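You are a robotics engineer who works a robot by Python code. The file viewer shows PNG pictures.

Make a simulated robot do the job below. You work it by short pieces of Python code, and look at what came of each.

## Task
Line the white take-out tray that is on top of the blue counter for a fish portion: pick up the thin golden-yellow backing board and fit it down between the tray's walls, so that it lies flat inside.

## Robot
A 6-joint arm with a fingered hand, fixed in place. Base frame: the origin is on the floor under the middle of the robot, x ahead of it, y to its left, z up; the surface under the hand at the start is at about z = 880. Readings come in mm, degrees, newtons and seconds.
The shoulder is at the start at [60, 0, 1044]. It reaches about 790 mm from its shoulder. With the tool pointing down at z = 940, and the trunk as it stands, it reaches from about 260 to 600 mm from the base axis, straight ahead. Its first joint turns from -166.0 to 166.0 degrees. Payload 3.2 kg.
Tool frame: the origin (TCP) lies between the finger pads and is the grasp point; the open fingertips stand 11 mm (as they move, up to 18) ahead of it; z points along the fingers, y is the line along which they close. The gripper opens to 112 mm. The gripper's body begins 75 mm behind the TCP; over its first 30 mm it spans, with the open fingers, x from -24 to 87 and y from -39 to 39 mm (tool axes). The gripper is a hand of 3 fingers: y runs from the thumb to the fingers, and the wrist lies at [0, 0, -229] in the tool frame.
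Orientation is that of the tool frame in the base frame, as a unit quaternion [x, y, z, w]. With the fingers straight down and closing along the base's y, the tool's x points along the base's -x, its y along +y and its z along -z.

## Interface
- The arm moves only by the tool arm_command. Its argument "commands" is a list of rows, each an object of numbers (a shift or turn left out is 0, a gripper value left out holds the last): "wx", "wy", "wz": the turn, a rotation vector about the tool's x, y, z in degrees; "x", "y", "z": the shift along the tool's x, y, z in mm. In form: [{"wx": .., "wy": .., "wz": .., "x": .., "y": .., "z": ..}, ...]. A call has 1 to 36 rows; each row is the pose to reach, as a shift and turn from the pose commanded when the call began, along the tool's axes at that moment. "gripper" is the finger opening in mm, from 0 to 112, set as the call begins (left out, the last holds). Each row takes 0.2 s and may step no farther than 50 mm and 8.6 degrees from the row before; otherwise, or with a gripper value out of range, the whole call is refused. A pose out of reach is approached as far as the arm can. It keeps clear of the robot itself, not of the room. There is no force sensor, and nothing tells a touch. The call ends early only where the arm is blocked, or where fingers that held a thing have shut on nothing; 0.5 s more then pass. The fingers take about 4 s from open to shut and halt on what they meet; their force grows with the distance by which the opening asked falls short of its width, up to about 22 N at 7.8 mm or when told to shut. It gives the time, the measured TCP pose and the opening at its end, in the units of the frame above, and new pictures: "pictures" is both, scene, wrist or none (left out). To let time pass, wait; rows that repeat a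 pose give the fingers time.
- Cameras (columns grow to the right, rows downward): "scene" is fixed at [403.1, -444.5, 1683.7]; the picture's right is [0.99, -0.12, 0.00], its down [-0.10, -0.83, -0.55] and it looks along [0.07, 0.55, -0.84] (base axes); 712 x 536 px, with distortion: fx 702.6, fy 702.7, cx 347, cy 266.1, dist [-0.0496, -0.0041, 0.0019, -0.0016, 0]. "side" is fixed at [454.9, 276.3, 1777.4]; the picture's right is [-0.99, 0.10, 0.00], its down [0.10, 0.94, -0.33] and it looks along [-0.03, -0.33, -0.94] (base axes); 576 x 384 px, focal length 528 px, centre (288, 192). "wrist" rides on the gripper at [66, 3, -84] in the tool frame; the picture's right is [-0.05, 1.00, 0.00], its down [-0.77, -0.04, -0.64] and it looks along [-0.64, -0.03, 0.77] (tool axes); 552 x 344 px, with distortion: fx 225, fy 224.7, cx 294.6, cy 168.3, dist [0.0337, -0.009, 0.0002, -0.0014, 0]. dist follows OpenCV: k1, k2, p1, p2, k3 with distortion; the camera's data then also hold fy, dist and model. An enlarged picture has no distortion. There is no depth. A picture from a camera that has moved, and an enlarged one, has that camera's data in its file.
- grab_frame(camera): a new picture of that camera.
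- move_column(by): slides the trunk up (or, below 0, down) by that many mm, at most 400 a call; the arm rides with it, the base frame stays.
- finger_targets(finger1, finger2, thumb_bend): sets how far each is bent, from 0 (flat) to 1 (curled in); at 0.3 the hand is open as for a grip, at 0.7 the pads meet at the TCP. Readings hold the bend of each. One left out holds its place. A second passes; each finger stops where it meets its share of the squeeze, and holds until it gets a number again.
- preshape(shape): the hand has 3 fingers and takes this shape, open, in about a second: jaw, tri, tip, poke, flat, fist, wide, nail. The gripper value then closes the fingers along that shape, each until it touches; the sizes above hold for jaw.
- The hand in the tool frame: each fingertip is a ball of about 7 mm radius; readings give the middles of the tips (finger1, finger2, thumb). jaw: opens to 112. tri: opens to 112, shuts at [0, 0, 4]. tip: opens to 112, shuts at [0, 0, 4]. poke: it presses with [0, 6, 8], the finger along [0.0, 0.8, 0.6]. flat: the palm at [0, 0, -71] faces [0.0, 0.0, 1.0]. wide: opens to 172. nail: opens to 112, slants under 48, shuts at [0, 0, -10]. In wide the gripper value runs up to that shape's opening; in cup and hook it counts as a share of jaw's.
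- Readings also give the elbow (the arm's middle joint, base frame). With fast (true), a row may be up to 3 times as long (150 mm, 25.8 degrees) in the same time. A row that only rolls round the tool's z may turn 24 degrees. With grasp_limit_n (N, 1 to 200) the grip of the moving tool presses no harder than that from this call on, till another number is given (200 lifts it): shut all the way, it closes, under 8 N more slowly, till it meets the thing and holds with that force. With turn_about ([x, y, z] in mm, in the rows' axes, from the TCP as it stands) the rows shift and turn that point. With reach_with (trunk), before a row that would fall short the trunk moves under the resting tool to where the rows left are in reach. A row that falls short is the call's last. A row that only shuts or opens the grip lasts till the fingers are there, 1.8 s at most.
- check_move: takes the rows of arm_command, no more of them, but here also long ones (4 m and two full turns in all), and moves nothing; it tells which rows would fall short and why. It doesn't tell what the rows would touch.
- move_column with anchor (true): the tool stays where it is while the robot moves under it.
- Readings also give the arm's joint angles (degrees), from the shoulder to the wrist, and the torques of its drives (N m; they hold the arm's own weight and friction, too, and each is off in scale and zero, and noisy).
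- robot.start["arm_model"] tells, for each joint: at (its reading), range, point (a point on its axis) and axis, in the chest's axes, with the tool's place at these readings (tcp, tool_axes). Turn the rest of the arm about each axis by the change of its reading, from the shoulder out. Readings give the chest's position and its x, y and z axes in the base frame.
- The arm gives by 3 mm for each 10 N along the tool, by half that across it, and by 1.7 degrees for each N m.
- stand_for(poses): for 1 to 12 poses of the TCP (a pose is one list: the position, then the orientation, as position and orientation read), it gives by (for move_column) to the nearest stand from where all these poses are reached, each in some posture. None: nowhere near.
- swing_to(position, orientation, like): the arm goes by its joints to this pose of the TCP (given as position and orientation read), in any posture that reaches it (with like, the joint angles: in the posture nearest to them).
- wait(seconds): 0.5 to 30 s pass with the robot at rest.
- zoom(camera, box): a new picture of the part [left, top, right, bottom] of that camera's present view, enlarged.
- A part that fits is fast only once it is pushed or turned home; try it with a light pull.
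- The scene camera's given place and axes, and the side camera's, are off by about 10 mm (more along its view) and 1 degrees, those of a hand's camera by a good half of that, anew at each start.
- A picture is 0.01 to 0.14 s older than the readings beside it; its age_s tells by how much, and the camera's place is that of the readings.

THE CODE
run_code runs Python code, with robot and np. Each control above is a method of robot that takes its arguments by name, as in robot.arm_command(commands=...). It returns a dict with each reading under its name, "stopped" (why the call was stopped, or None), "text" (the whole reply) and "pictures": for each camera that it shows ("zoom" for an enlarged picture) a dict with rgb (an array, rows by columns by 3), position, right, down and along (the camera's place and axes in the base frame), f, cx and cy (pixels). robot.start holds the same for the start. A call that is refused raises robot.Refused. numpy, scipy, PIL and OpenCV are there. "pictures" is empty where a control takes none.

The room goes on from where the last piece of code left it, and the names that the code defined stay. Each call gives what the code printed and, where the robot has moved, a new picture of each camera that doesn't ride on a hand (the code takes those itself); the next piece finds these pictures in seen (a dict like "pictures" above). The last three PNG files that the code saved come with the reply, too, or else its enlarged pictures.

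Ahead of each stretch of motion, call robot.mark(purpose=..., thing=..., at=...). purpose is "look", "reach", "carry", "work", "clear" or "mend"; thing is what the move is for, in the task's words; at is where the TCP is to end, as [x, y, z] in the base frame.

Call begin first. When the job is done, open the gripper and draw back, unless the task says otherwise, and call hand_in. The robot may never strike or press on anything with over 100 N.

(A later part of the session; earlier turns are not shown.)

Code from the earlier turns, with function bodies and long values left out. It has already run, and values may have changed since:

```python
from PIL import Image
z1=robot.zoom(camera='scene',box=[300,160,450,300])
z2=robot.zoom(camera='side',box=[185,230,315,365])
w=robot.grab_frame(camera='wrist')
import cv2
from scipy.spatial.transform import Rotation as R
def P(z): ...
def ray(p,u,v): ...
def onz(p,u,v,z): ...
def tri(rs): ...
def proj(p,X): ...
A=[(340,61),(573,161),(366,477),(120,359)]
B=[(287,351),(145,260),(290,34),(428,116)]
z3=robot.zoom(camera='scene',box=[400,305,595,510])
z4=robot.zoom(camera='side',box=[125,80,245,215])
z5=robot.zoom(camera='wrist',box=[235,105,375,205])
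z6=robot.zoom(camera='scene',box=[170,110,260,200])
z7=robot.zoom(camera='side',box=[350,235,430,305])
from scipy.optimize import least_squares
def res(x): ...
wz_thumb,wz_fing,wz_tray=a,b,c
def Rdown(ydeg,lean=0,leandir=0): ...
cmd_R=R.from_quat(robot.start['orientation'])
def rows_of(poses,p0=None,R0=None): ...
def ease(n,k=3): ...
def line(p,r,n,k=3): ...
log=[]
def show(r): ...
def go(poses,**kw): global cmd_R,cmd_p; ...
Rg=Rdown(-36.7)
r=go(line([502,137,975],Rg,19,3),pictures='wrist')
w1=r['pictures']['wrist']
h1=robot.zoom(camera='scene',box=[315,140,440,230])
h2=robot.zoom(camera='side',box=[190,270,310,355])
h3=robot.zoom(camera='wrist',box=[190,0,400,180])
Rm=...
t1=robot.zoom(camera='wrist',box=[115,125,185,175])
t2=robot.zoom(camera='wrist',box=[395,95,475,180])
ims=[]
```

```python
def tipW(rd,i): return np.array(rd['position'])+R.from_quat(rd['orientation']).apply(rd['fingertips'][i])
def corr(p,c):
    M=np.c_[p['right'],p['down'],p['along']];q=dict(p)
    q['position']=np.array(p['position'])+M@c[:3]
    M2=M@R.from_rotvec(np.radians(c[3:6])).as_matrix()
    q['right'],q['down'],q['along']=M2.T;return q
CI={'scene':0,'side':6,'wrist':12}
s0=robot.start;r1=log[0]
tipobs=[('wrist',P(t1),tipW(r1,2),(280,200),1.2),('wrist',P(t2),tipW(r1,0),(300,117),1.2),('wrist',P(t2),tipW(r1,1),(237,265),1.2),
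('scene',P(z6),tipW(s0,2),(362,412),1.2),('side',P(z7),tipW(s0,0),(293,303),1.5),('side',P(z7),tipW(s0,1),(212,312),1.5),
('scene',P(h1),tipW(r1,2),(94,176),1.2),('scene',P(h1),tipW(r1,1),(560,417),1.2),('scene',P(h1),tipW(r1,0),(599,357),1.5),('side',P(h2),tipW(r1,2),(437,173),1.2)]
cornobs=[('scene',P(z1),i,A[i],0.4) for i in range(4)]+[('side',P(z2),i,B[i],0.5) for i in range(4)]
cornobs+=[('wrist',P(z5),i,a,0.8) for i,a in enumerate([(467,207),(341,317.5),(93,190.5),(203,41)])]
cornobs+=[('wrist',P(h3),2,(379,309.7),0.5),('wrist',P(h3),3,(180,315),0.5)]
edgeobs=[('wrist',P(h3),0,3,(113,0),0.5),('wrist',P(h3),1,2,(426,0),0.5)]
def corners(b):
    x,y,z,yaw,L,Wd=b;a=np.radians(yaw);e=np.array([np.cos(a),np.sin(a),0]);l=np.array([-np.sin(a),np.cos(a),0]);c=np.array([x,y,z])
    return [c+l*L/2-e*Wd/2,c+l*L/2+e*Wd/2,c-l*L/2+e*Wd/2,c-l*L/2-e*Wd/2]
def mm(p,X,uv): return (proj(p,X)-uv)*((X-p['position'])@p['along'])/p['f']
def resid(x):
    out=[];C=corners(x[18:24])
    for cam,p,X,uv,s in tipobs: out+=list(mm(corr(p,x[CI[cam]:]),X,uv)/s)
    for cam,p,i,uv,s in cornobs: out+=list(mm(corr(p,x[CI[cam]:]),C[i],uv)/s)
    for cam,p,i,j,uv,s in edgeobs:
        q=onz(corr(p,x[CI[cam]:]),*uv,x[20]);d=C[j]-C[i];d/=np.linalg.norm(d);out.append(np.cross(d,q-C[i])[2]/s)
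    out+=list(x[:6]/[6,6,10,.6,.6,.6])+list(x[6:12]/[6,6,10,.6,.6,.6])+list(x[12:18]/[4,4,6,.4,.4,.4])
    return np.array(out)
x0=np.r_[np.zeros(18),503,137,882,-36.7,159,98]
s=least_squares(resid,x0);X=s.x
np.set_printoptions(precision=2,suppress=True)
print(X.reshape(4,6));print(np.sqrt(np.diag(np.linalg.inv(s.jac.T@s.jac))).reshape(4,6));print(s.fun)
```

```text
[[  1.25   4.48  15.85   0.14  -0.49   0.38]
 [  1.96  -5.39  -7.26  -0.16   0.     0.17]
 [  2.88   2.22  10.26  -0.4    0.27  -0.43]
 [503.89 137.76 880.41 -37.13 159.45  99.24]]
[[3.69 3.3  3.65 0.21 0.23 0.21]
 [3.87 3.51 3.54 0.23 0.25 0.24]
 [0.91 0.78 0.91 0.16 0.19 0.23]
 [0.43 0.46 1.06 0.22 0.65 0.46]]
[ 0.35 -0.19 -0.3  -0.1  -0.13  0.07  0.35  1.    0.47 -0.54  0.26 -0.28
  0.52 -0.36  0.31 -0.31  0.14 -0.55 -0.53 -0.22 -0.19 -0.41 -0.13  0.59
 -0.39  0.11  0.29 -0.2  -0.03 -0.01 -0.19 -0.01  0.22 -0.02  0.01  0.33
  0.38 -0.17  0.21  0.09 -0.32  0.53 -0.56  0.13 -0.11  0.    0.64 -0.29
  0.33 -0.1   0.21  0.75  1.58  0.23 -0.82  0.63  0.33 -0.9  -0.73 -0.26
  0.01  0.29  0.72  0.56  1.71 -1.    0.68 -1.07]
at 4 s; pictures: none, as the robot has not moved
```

```python
def cc(z,cam): 
    p=P(z) if 'pictures' in z else z
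    return corr(p,X[CI[cam]:])
for n,z in (('a',z3),('b',z4),('c',wz_tray)):
    im=P(z)['rgb'].astype(float); im=np.clip((im-110)*2.1,0,255).astype(np.uint8)
    Image.fromarray(cv2.resize(im,None,fx=2,fy=2,interpolation=cv2.INTER_CUBIC)).save(n+'.png')
for zz in (900,905,910):
    print(zz)
    print([onz(cc(z3,'scene'),*a,zz)[:2] for a in [(176,53),(403,28),(456,62),(563,412),(528,470),(280,501),(212,455),(142,105)]])
    print([onz(cc(z4,'side'),*a,zz)[:2] for a in [(372,326),(213,345),(362,31),(393,62),(408,290)]])
    print([onz(cc(wz_tray,'wrist'),*a,zz)[:2] for a in [(320,93),(400,93),(340,266),(465,263),(440,118),(487,230)]])
```

```text
900
[array([548.44, -35.85]), array([659.13, -36.07]), array([679.39, -57.28]), array([ 679.37, -226.64]), array([ 657.62, -248.58]), array([ 552.41, -248.43]), array([ 528.22, -226.32]), array([527.54, -61.13])]
[array([551.39, -43.57]), array([650.49, -41.46]), array([ 545.75, -253.42]), array([ 526.56, -227.83]), array([527.43, -65.16])]
[array([ 531.55, -102.49]), array([533.19, -60.34]), array([ 689.81, -151.8 ]), array([689.58, -68.01]), array([552.76, -44.74]), array([654.18, -44.46])]
905
[array([547.51, -38.48]), array([657.48, -38.7 ]), array([677.61, -59.77]), array([ 677.58, -228.03]), array([ 655.97, -249.83]), array([ 551.45, -249.68]), array([ 527.42, -227.7 ]), array([526.74, -63.6 ])]
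[array([550.84, -41.78]), array([649.37, -39.68]), array([ 545.23, -250.44]), array([ 526.14, -225.  ]), array([527.01, -63.25])]
[array([526.81, -98.47]), array([528.42, -57.06]), array([ 682.29, -146.92]), array([682.07, -64.6 ]), array([547.65, -41.74]), array([647.29, -41.46])]
910
[array([546.57, -41.11]), array([655.82, -41.32]), array([675.82, -62.26]), array([ 675.79, -229.42]), array([ 654.32, -251.07]), array([ 550.49, -250.92]), array([ 526.62, -229.09]), array([525.95, -66.06])]
[array([550.28, -39.99]), array([648.26, -37.9 ]), array([ 544.7 , -247.47]), array([ 525.73, -222.16]), array([526.58, -61.34])]
[array([522.06, -94.46]), array([523.65, -53.79]), array([ 674.78, -142.05]), array([674.56, -61.19]), array([542.53, -38.74]), array([640.4 , -38.46])]
at 4 s; pictures: a.png, b.png, c.png
```

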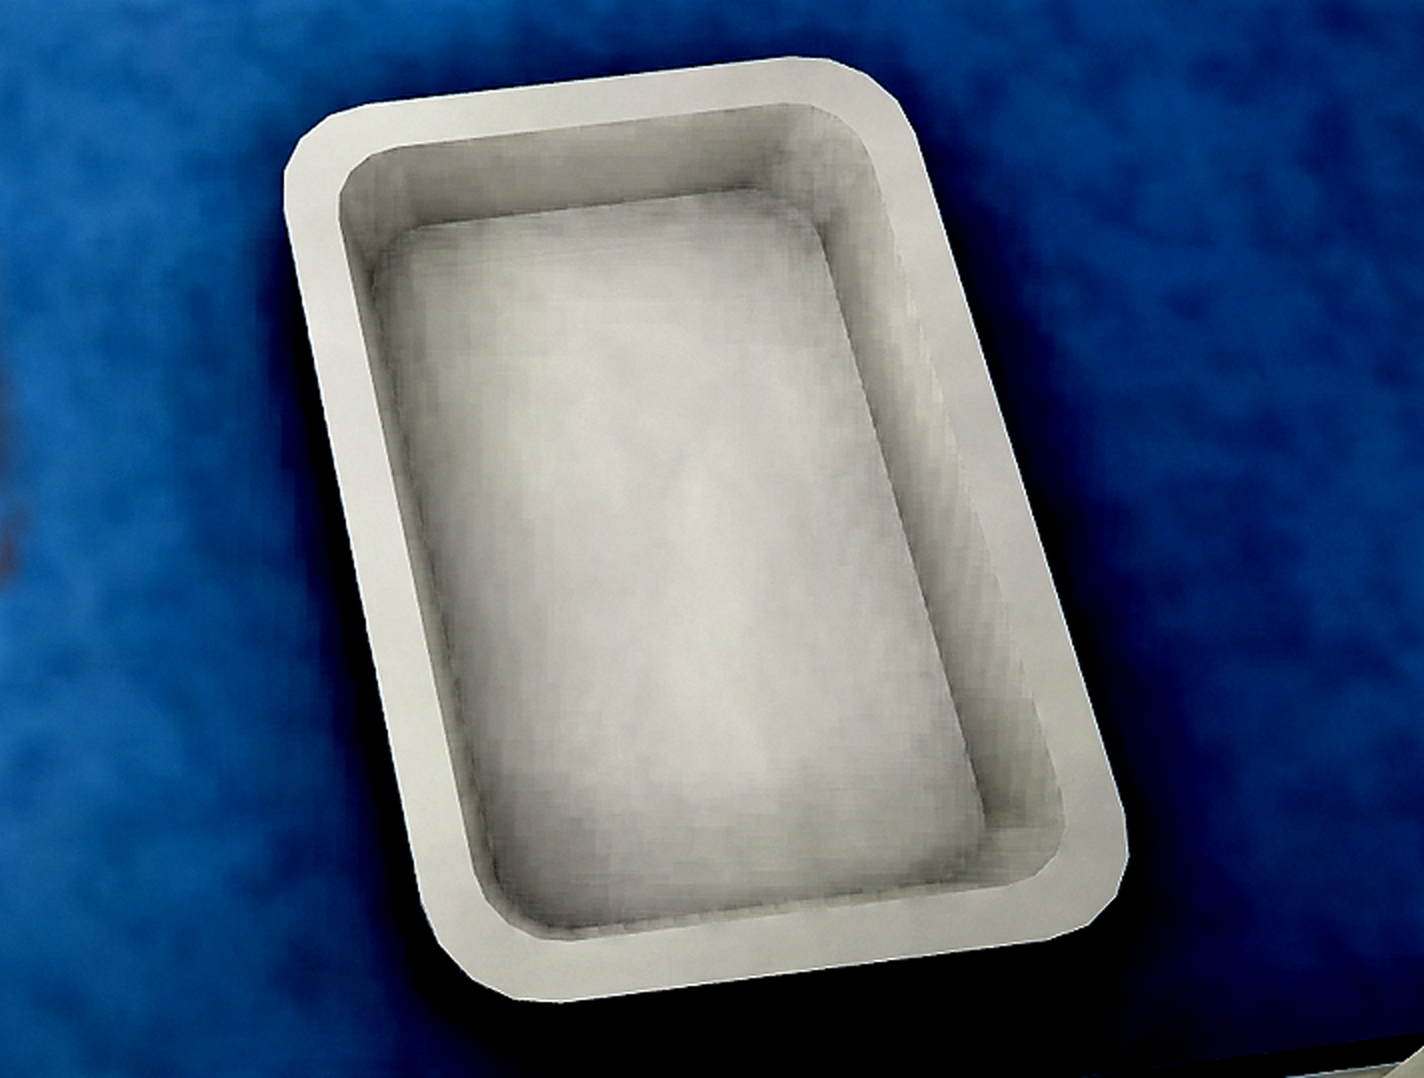

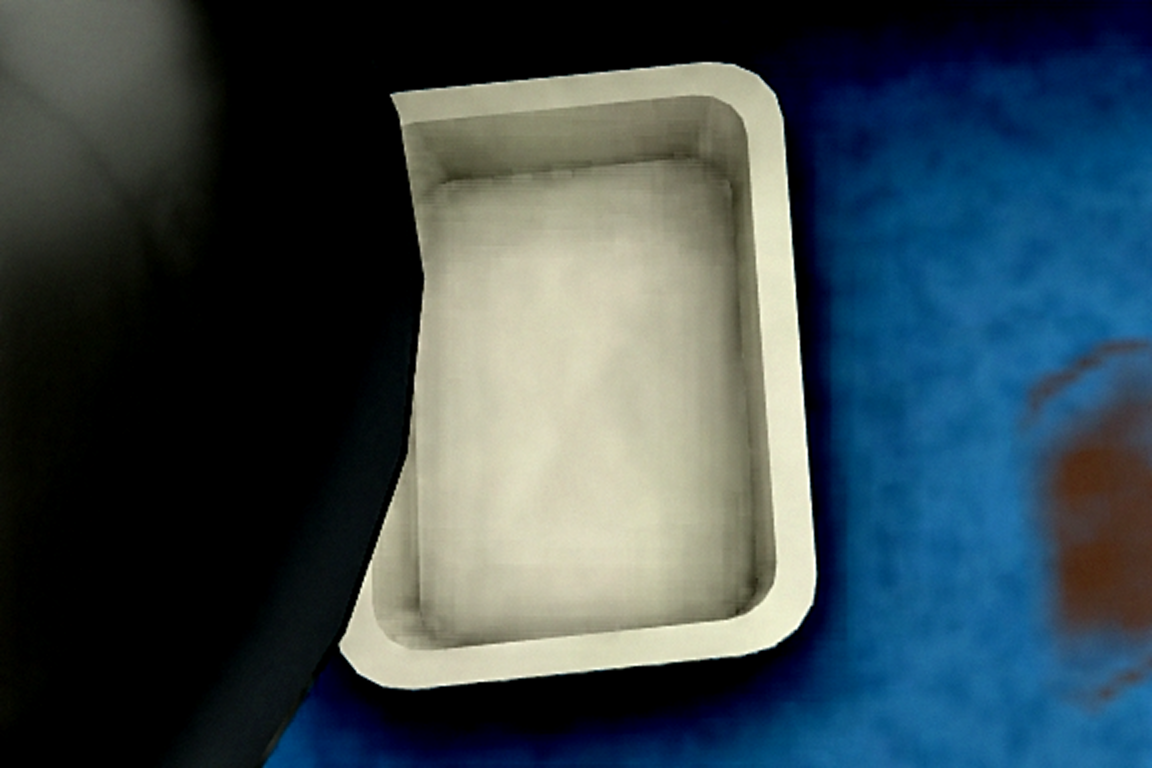

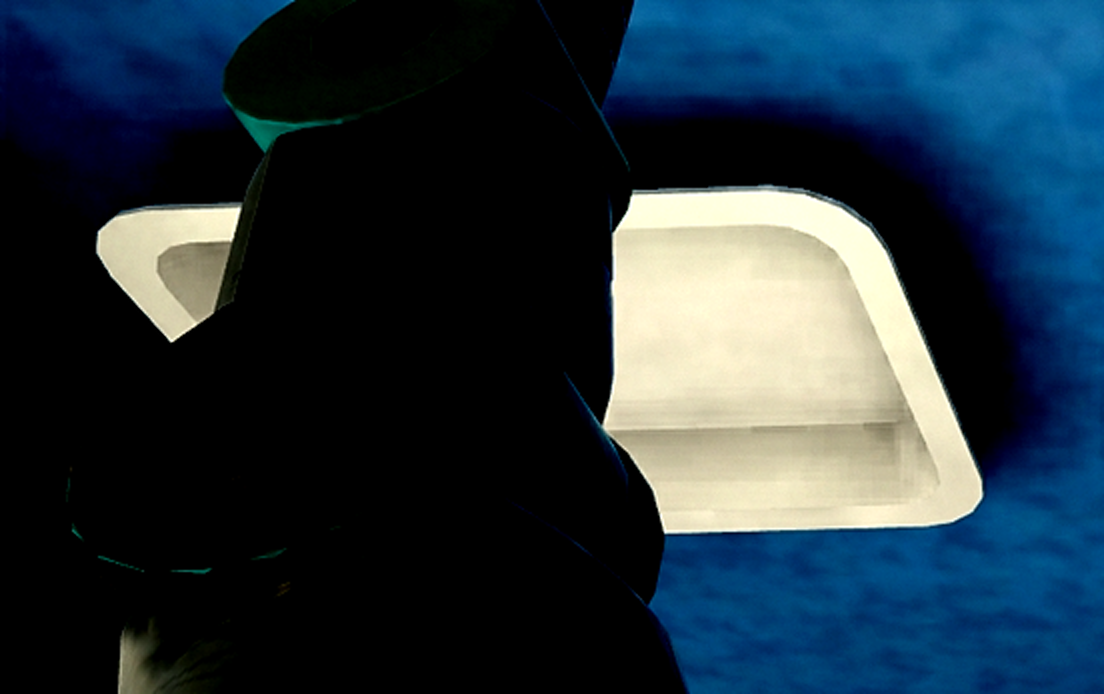

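```python
Rg=Rdown(-37.1)
robot.mark(purpose='reach',thing='golden-yellow backing board',at=[504,137.6,891])
r=go(line([504,137.6,891.5],Rg,9,4),gripper=107,pictures='wrist')
w2=r['pictures']['wrist']
Image.fromarray(w2['rgb']).resize((1104,688),Image.LANCZOS).save('w1.png')
g1=robot.zoom(camera='scene',box=[315,175,435,265])
Image.fromarray(P(g1)['rgb']).resize((1424,1078),Image.BICUBIC).save('a.png')
print([tipW(r,i) for i in range(3)])
```

```text
{'stopped': None, 'time_s': 6.6, 'position': [503.9, 137.9, 891.5], 'orientation': [0.896, 0.445, -0.002, 0.0], 'grip_width': 106.1, 'bend': [0.32, 0.32, 0.32], 'fingertips': [[10.2, 60.0, 4.0], [-9.7, 59.6, 4.3], [-0.4, -61.1, 3.6]], 'joint angles': [-17.2, 43.5, 0.0, 79.8, -18.2, 66.7, 36.2], 'joint torques': [-0.1, -13.87, -0.3, -3.75, 0.12, -0.01, 0.04], 'chest position': [-0.0, 1.0, 1043.3]}
[array([557.86, 109.76, 887.36]), array([545.51,  94.15, 887.13]), array([454.96, 174.5 , 888.01])]
at 7 s; pictures: scene, side, w1.png, a.png
```

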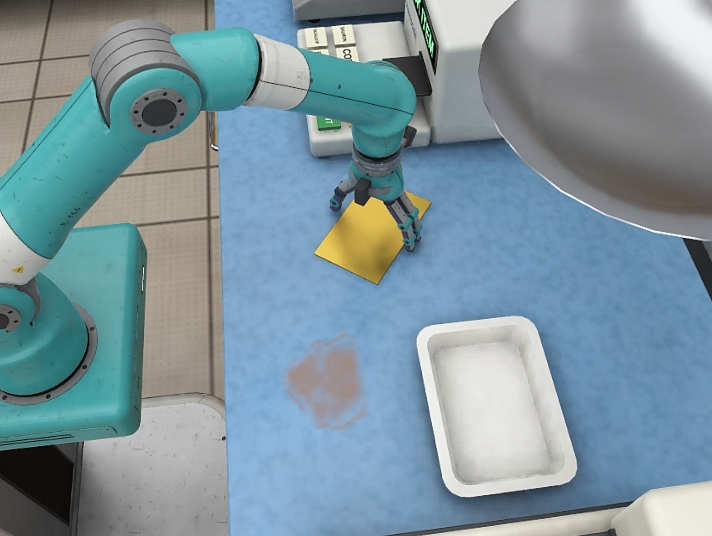

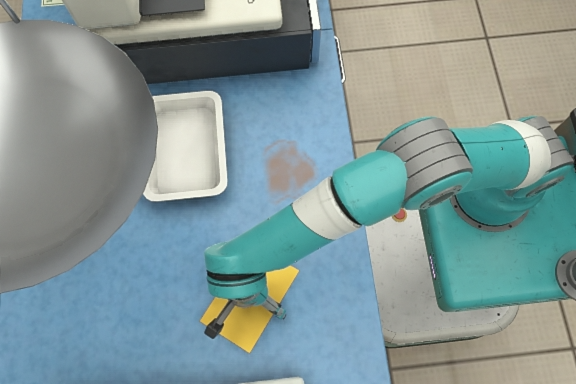

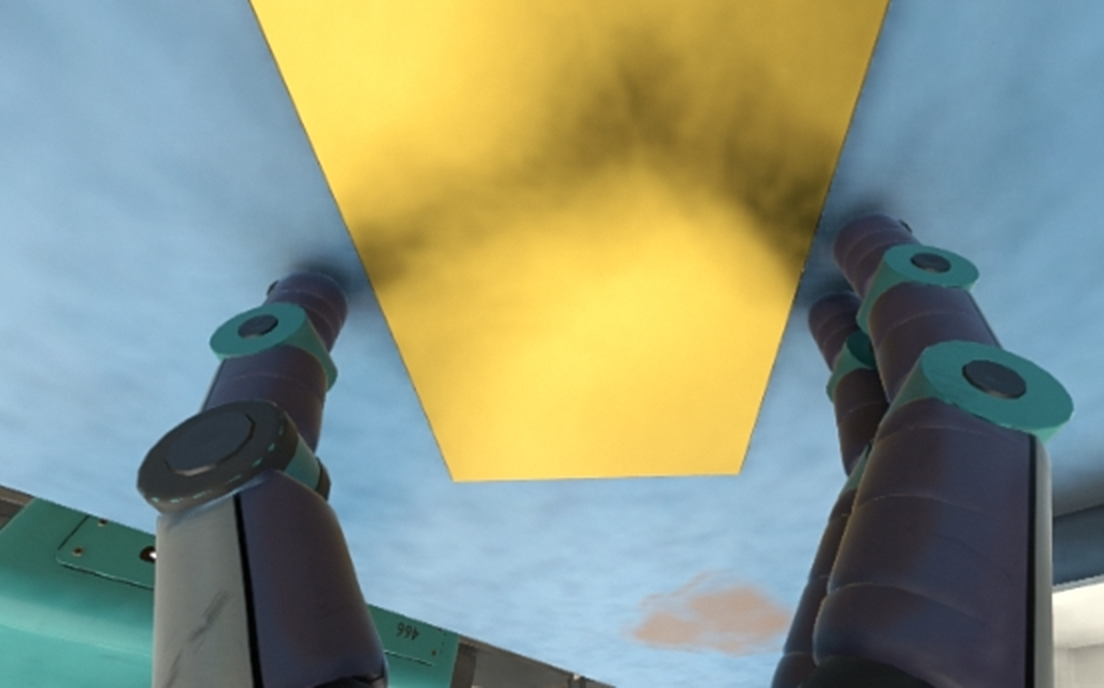

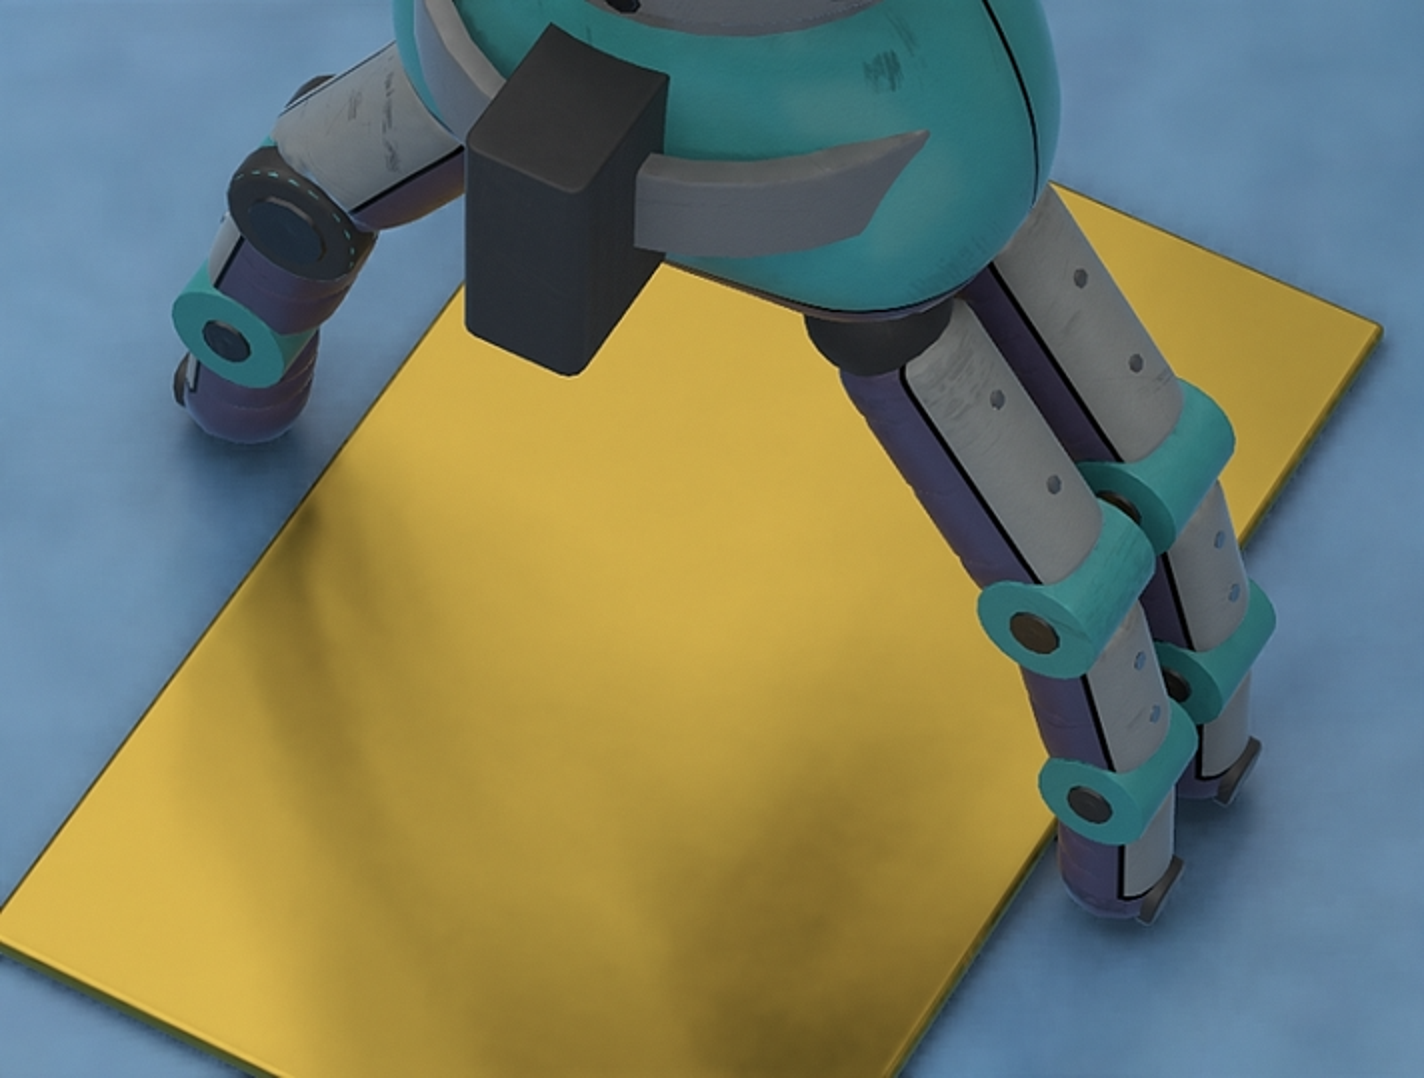

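```python
r2=r
cornobs+=[('wrist',w2,2,(740/2-.25,474/2-.25),0.5),('wrist',w2,3,(453/2-.25,481/2-.25),0.5)]
edgeobs+=[('wrist',w2,0,3,(249/2-.25,0),0.3),('wrist',w2,1,2,(889/2-.25,0),0.3)]
tipobs+=[('scene',P(g1),tipW(r2,2),(123,193),1.2),('scene',P(g1),tipW(r2,1),(557,432),1.2)]
s=least_squares(resid,X);X=s.x
print(X.reshape(4,6));print(np.sqrt(np.diag(np.linalg.inv(s.jac.T@s.jac))).reshape(4,6)[3]);print(np.abs(s.fun).max())
```

```text
[[ -0.3    5.96  14.81   0.24  -0.4    0.49]
 [  1.16  -7.62  -9.46  -0.3    0.07   0.27]
 [  0.48   2.34   9.5   -0.37   0.69  -0.08]
 [504.23 138.21 880.25 -37.28 159.99  99.5 ]]
[0.37 0.42 0.76 0.2  0.58 0.38]
1.8627504997826039
at 7 s; pictures: none, as the robot has not moved
```

```python
robot.mark(purpose='reach',thing='golden-yellow backing board',at=[504.2,137.9,886.5])
r=go(line([504.2,137.9,886.5],Rdown(-37.2),2,1))
print([tipW(r,i) for i in range(3)])
```

```text
{'stopped': None, 'time_s': 7.2, 'position': [503.4, 137.7, 889.9], 'orientation': [0.896, 0.445, 0.001, 0.0], 'grip_width': 106.1, 'bend': [0.32, 0.32, 0.32], 'fingertips': [[9.7, 61.5, 4.0], [-10.0, 60.7, 3.1], [-0.4, -61.1, 3.6]], 'joint angles': [-17.3, 43.7, 0.0, 80.0, -18.1, 66.1, 36.5], 'joint torques': [-0.18, -10.29, -0.14, -2.14, 0.1, -0.08, 0.04], 'chest position': [-0.5, 0.9, 1043.5]}
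[array([558.27, 108.27, 885.97]), array([545.73,  93.06, 886.84]), array([454.48, 174.31, 886.24])]
at 7 s; pictures: scene, side
```

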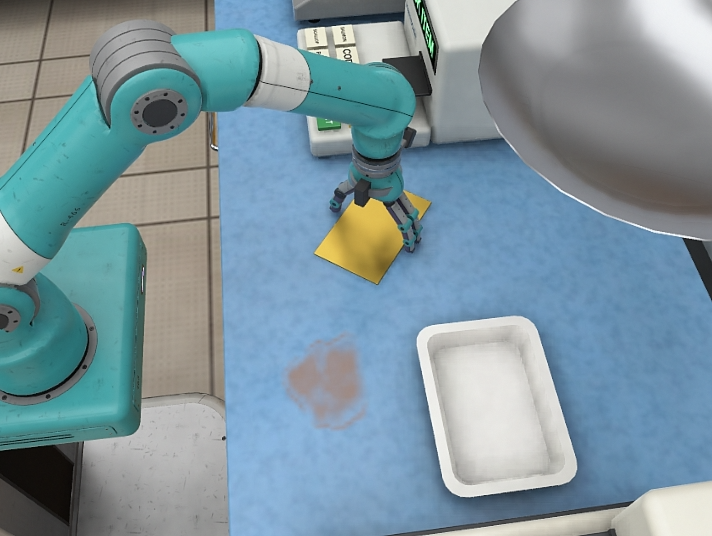

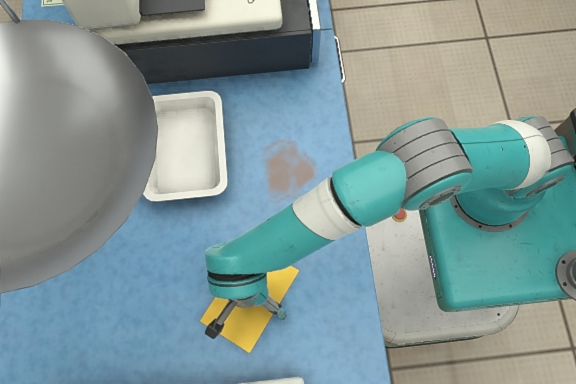

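```python
robot.mark(purpose='reach',thing='golden-yellow backing board',at=[504.2,137.9,888])
r=go([([504.2,137.9,887.8],cmd_R)]*6,gripper=0,grasp_limit_n=8,pictures='wrist')
print([tipW(r,i) for i in range(3)]);print(r['text'])
def tips(tag=''):
    a=robot.zoom(camera='wrist',box=[120,110,220,180]);b=robot.zoom(camera='wrist',box=[370,95,480,180])
    im=np.hstack([P(a)['rgb'],P(b)['rgb']]);Image.fromarray(im).save('tips.png');return a,b
tips()
g2=robot.zoom(camera='scene',box=[315,175,435,265])
Image.fromarray(P(g2)['rgb']).resize((1424,1078),Image.BICUBIC).save('a.png')
```

```text
{'stopped': None, 'time_s': 8.9, 'position': [503.7, 137.9, 890.4], 'orientation': [0.896, 0.445, 0.001, 0.001], 'grip_width': 91.9, 'bend': [0.37, 0.37, 0.37], 'fingertips': [[10.0, 51.9, 3.3], [-9.7, 53.1, 3.4], [0.0, -54.9, 3.3]], 'joint angles': [-17.3, 43.5, 0.0, 80.0, -18.2, 66.1, 36.6], 'joint torques': [-0.28, -9.45, -0.12, -1.74, 0.23, 0.15, 0.05], 'chest position': [-0.5, 0.8, 1043.4]}
[array([551.1 , 114.5 , 887.25]), array([540.16,  98.08, 887.13]), array([459.97, 171.07, 886.95])]
time_s: 8.9
position: [503.7, 137.9, 890.4]
orientation: [0.896, 0.445, 0.001, 0.001]
grip_width: 91.9
shape: jaw
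bend: [0.37, 0.37, 0.37]
fingertips: [[10.0, 51.9, 3.3], [-9.7, 53.1, 3.4], [0.0, -54.9, 3.3]]
joint angles: [-17.3, 43.5, 0.0, 80.0, -18.2, 66.1, 36.6]
joint torques: [-0.28, -9.45, -0.12, -1.74, 0.23, 0.15, 0.05]
elbow: [279.6, 69.3, 1235.9]
joints allow a turn about the tool's z of: [130.0, -210.0]
trunk travel left (down, up): [-527.0, 63.0]
chest position: [-0.5, 0.8, 1043.4]
chest axes: [[1.0, 0.0, 0.0005], [0.0, 1.0, 0.0001], [-0.0005, -0.0001, 1.0]]
at 9 s; pictures: scene, side, tips.png, a.png
```

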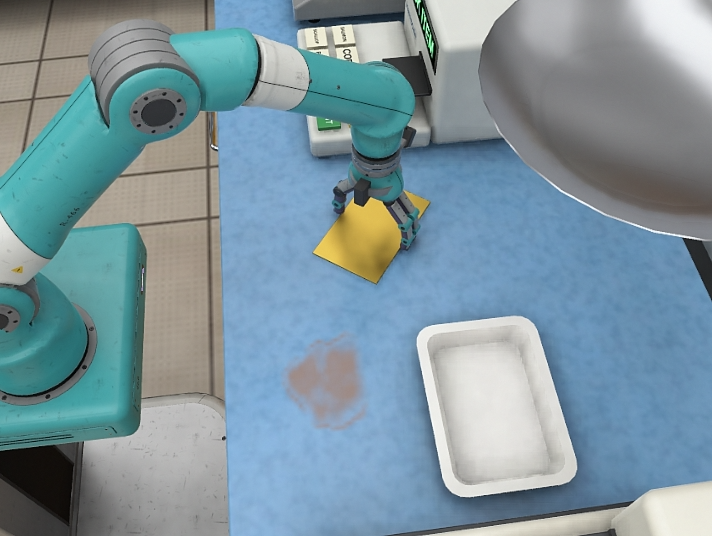

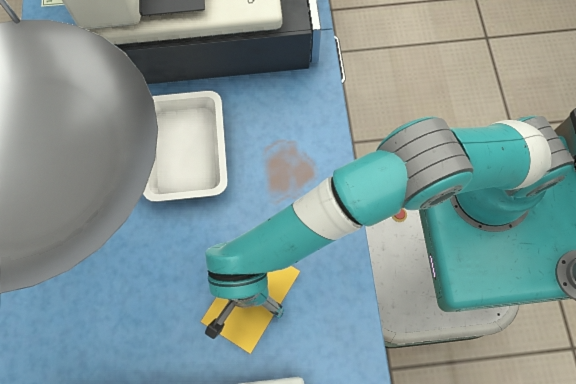

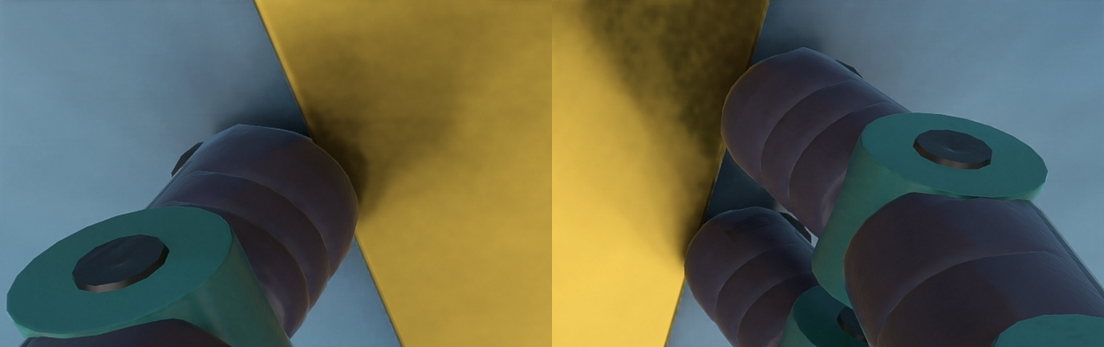

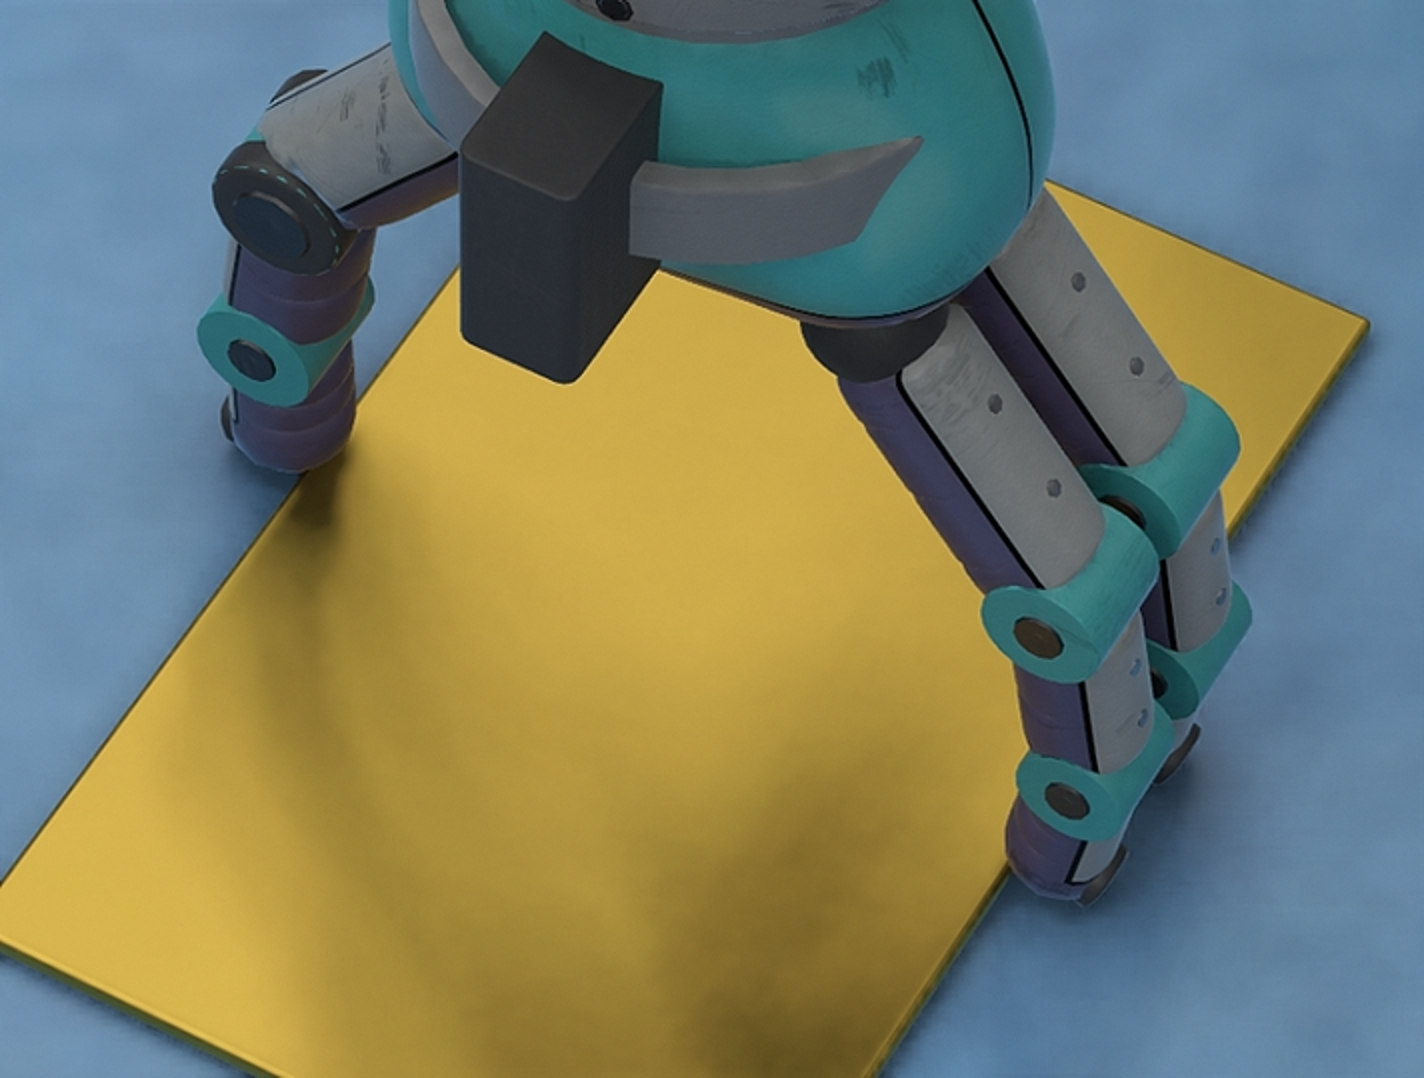

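```python
w3=r['pictures']['wrist']
robot.mark(purpose='carry',thing='golden-yellow backing board',at=[504.2,137.9,902])
r=go(line([504.2,137.9,902],cmd_R,4,2),pictures='wrist')
tips()
g2=robot.zoom(camera='scene',box=[305,165,445,290])
Image.fromarray(P(g2)['rgb']).resize((1424,1078),Image.BICUBIC).save('a.png')
Image.fromarray(np.hstack([w3['rgb'],r['pictures']['wrist']['rgb']])).save('w1.png')
```

```text
{'stopped': 'stopped in row 4: the held thing left the tool; the commanded pose is now the measured one', 'time_s': 10.0, 'position': [503.6, 138.2, 901.3], 'orientation': [0.896, 0.445, -0.001, 0.0], 'grip_width': 74.8, 'bend': [0.45, 0.44, 0.42], 'fingertips': [[10.4, 42.2, 3.3], [-9.6, 43.0, 5.0], [0.3, -45.9, 3.6]], 'joint angles': [-17.3, 42.6, 0.0, 79.1, -18.8, 68.6, 35.6], 'joint torques': [-0.08, -13.22, -0.11, -4.26, 0.06, 0.06, 0.01], 'chest position': [-0.0, 1.0, 1043.3]}
at 10 s; pictures: scene, side, tips.png, a.png, w1.png
```

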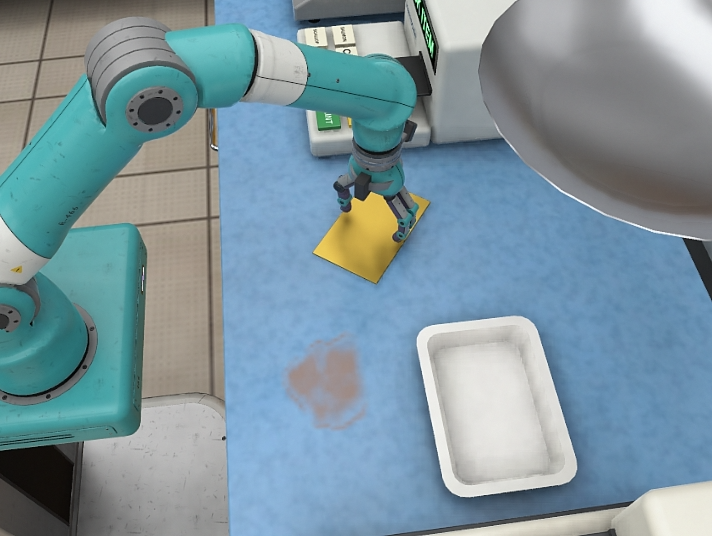

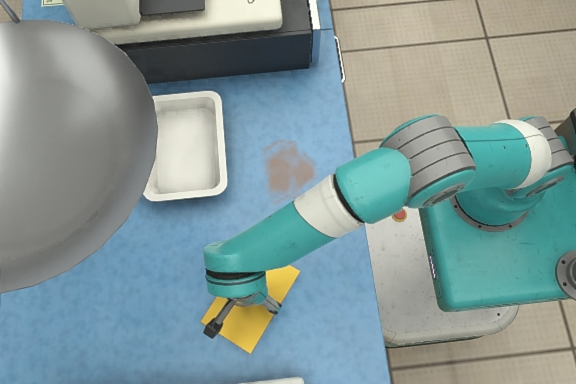

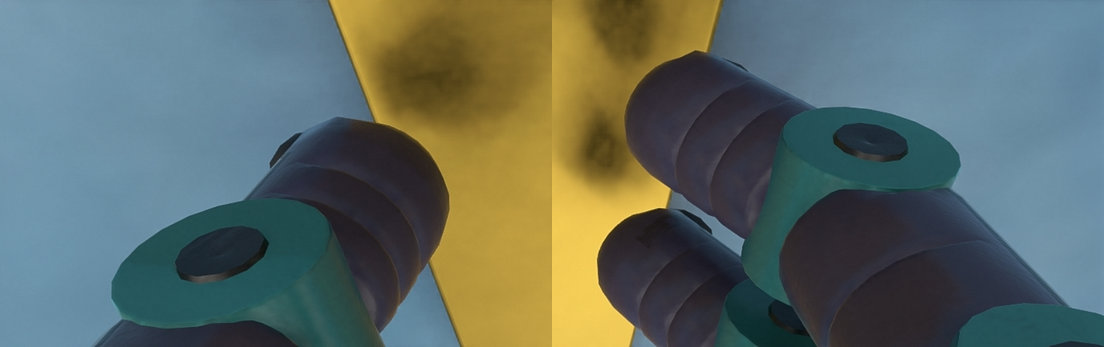

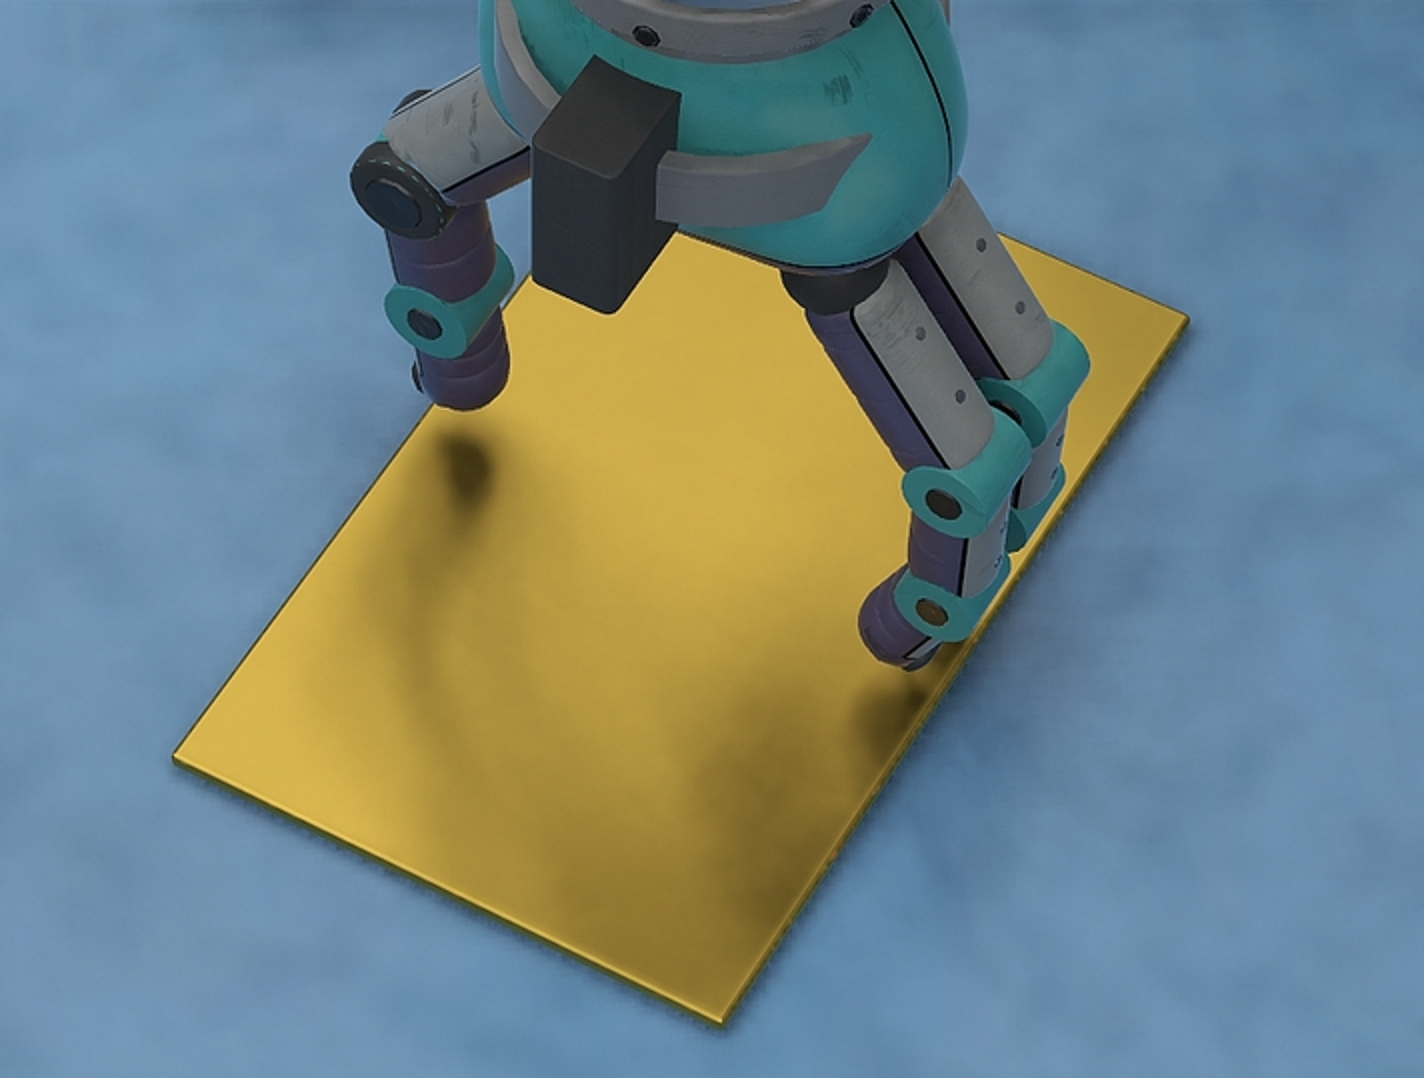

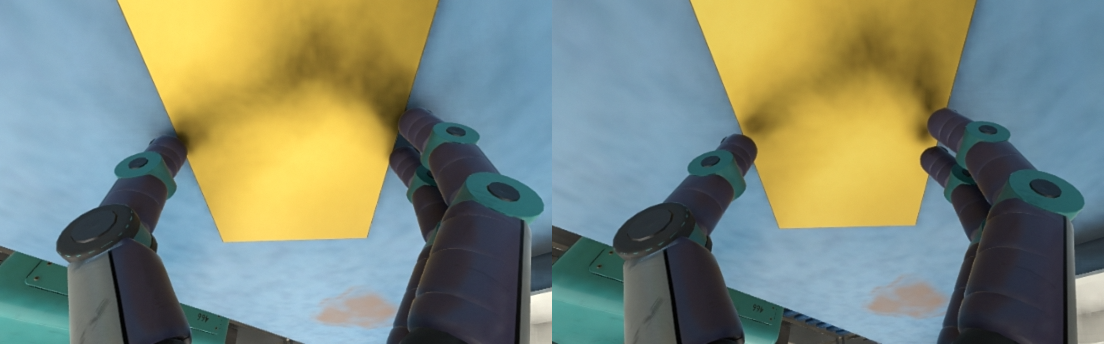

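```python
r5=r
cmd_p=np.array(r['position'],float);cmd_R=R.from_quat(r['orientation'])
def ontool(p,uv,rd,xt):
    o,d=ray(p,*uv);Rm=R.from_quat(rd['orientation']);o=Rm.inv().apply(o-rd['position']);d=Rm.inv().apply(d);return o+d*(xt-o[0])/d[0]
h=lambda a:(a[0]/2,a[1]/2)
print('112 f2',[ontool(cc(h1,'scene'),h(a),r1,x) for a,x in [((1007,568),-19.5),((1078,759),-18.5),((1160,893),-14.5),((1180,845),-14.5)]])
print('112 th',[ontool(cc(h1,'scene'),h(a),r1,x) for a,x in [((255,190),-11),((181,303),-10),((120,368),-5)]])
print('106 f2',[ontool(cc(g1,'scene'),h(a),r2,x) for a,x in [((1034,632),-19.5),((1090,803),-18.5),((1145,922),-14.5)]])
print('75 f2',[ontool(cc(g2,'scene'),h(a),r5,x) for a,x in [((941,503),-19.5),((930,611),-18.5),((908,670),-14.5)]])
print('75 th',[ontool(cc(g2,'scene'),h(a),r5,x) for a,x in [((392,205),-11),((423,322),-10),((420,392),-5)]])
e1=robot.zoom(camera='scene',box=[170,160,290,320]);e2=robot.zoom(camera='scene',box=[375,205,430,250]);e3=robot.zoom(camera='side',box=[330,230,430,380])
for n,z in (('a',e1),('b',e2),('c',e3)): Image.fromarray(P(z)['rgb']).save(n+'.png')
def blue_edge(p,rows,side):
    im=p['rgb'].astype(float);out=[]
    for v in rows:
        m=(im[v,:,2]-im[v,:,0]>35)&(im[v,:,2]-im[v,:,1]>12)
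        idx=np.where(np.convolve(m,np.ones(7),'same')>=4)[0]
        out.append(onz(p,idx[0] if side<0 else idx[-1],v,879.5)[:2])
    return np.array(out)
print(blue_edge(cc(e1,'scene'),[20,150,300,500],-1));print(blue_edge(cc(e3,'side'),[60,150,250,370],1))
print([onz(cc(w,'wrist'),*a,879.5) for a in [(100,15.5),(300,7)]],[onz(cc(w1,'wrist'),*h(a),879.5) for a in [(0,242),(200,352),(560,549)]])
```

```text
112 f2 [array([-19.5 ,  50.11, -43.16]), array([-18.5 ,  59.96, -15.75]), array([-14.5 ,  69.66,   6.42]), array([-14.5 ,  71.32,  -3.26])]
112 th [array([-11.  , -46.88, -41.8 ]), array([-10.  , -57.79, -16.35]), array([ -5.  , -69.74,   6.35])]
106 f2 [array([-19.5 ,  51.28, -43.93]), array([-18.5 ,  59.64, -16.39]), array([-14.5 ,  66.34,   7.17])]
75 f2 [array([-19.5 ,  50.5 , -43.18]), array([-18.5 ,  49.91, -14.17]), array([-14.5 ,  45.35,   9.47])]
75 th [array([-11.  , -49.89, -43.82]), array([-10.  , -45.39, -16.72]), array([ -5.  , -49.35,   9.22])]
[[290.36 281.78]
 [290.06 207.56]
 [290.36 128.72]
 [290.09  33.65]]
[[290.89  86.98]
 [290.51 148.74]
 [290.54 214.24]
 [290.07 288.92]]
[array([286.45, -88.76, 879.5 ]), array([285.58, 132.09, 879.5 ])] [array([293.92, 262.19, 879.5 ]), array([291.69, 185.57, 879.5 ]), array([287.51, -91.31, 879.5 ])]
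at 12 s; pictures: a.png, b.png, c.png
```

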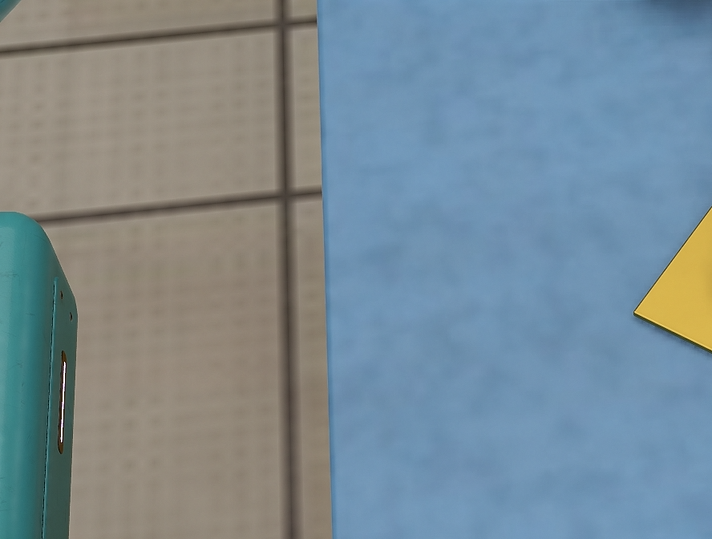

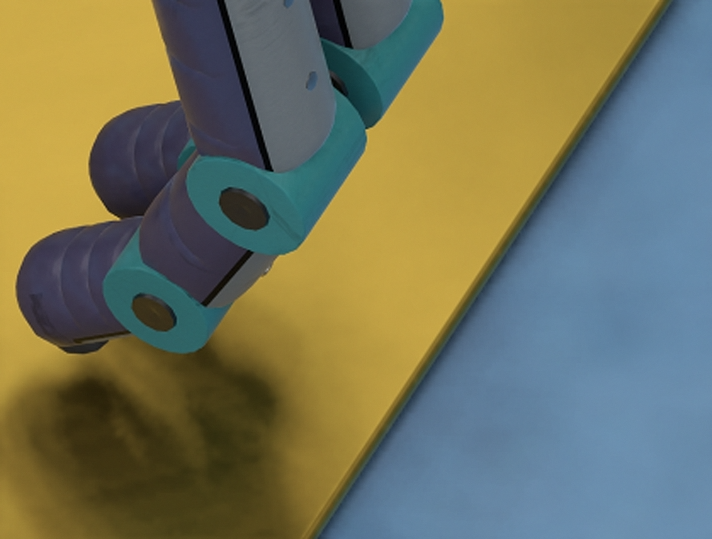

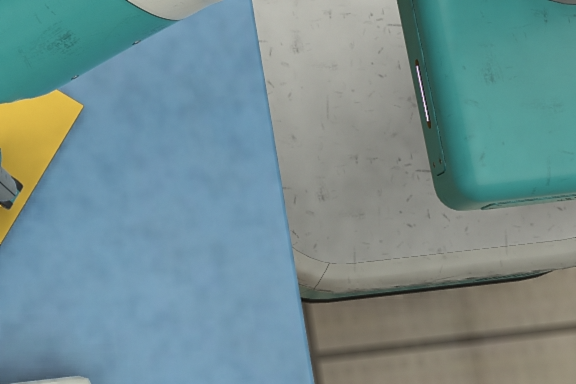

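```python
g=robot.grab_frame(camera='wrist');print(g['text'],g.keys())
Image.fromarray(P(g)['rgb']).resize((1104,688),Image.LANCZOS).save('w1.png')
g3=robot.zoom(camera='scene',box=[305,165,445,290])
Image.fromarray(P(g3)['rgb']).resize((1424,1078),Image.BICUBIC).save('a.png')
print(robot.check_move(commands=[dict(x=0,y=0,z=0)])['text'])
print(robot.check_move(commands=rows_of([([502,139,891],Rg),([313,125,891],Rdown(-90)),([300,125,905],Rdown(-90)),([266,125,900],Rdown(-90)),([266,125,880],Rdown(-90)),([266,125,940],Rdown(-90))]))['text'])
print([onz(cc(g2,'scene'),*h(a),882) for a in [(173,757),(722,1022),(1189,315)]])
```

```text
taken dict_keys(['stopped', 'text', 'taken', 'pictures'])
every row is in reach
fingertips at the last pose, as now bent (base frame): [[515.0, 142.0, 896.0], [503.0, 126.0, 896.0], [494.0, 145.0, 898.0]]
every row is in reach
fingertips at the last pose, as now bent (base frame): [[276.0, 119.0, 935.0], [256.0, 118.0, 935.0], [266.0, 137.0, 937.0]]
[array([414.67, 104.41, 882.  ]), array([493.58,  44.32, 882.  ]), array([590.46, 171.41, 882.  ])]
at 13 s; pictures: scene, side, w1.png, a.png
```

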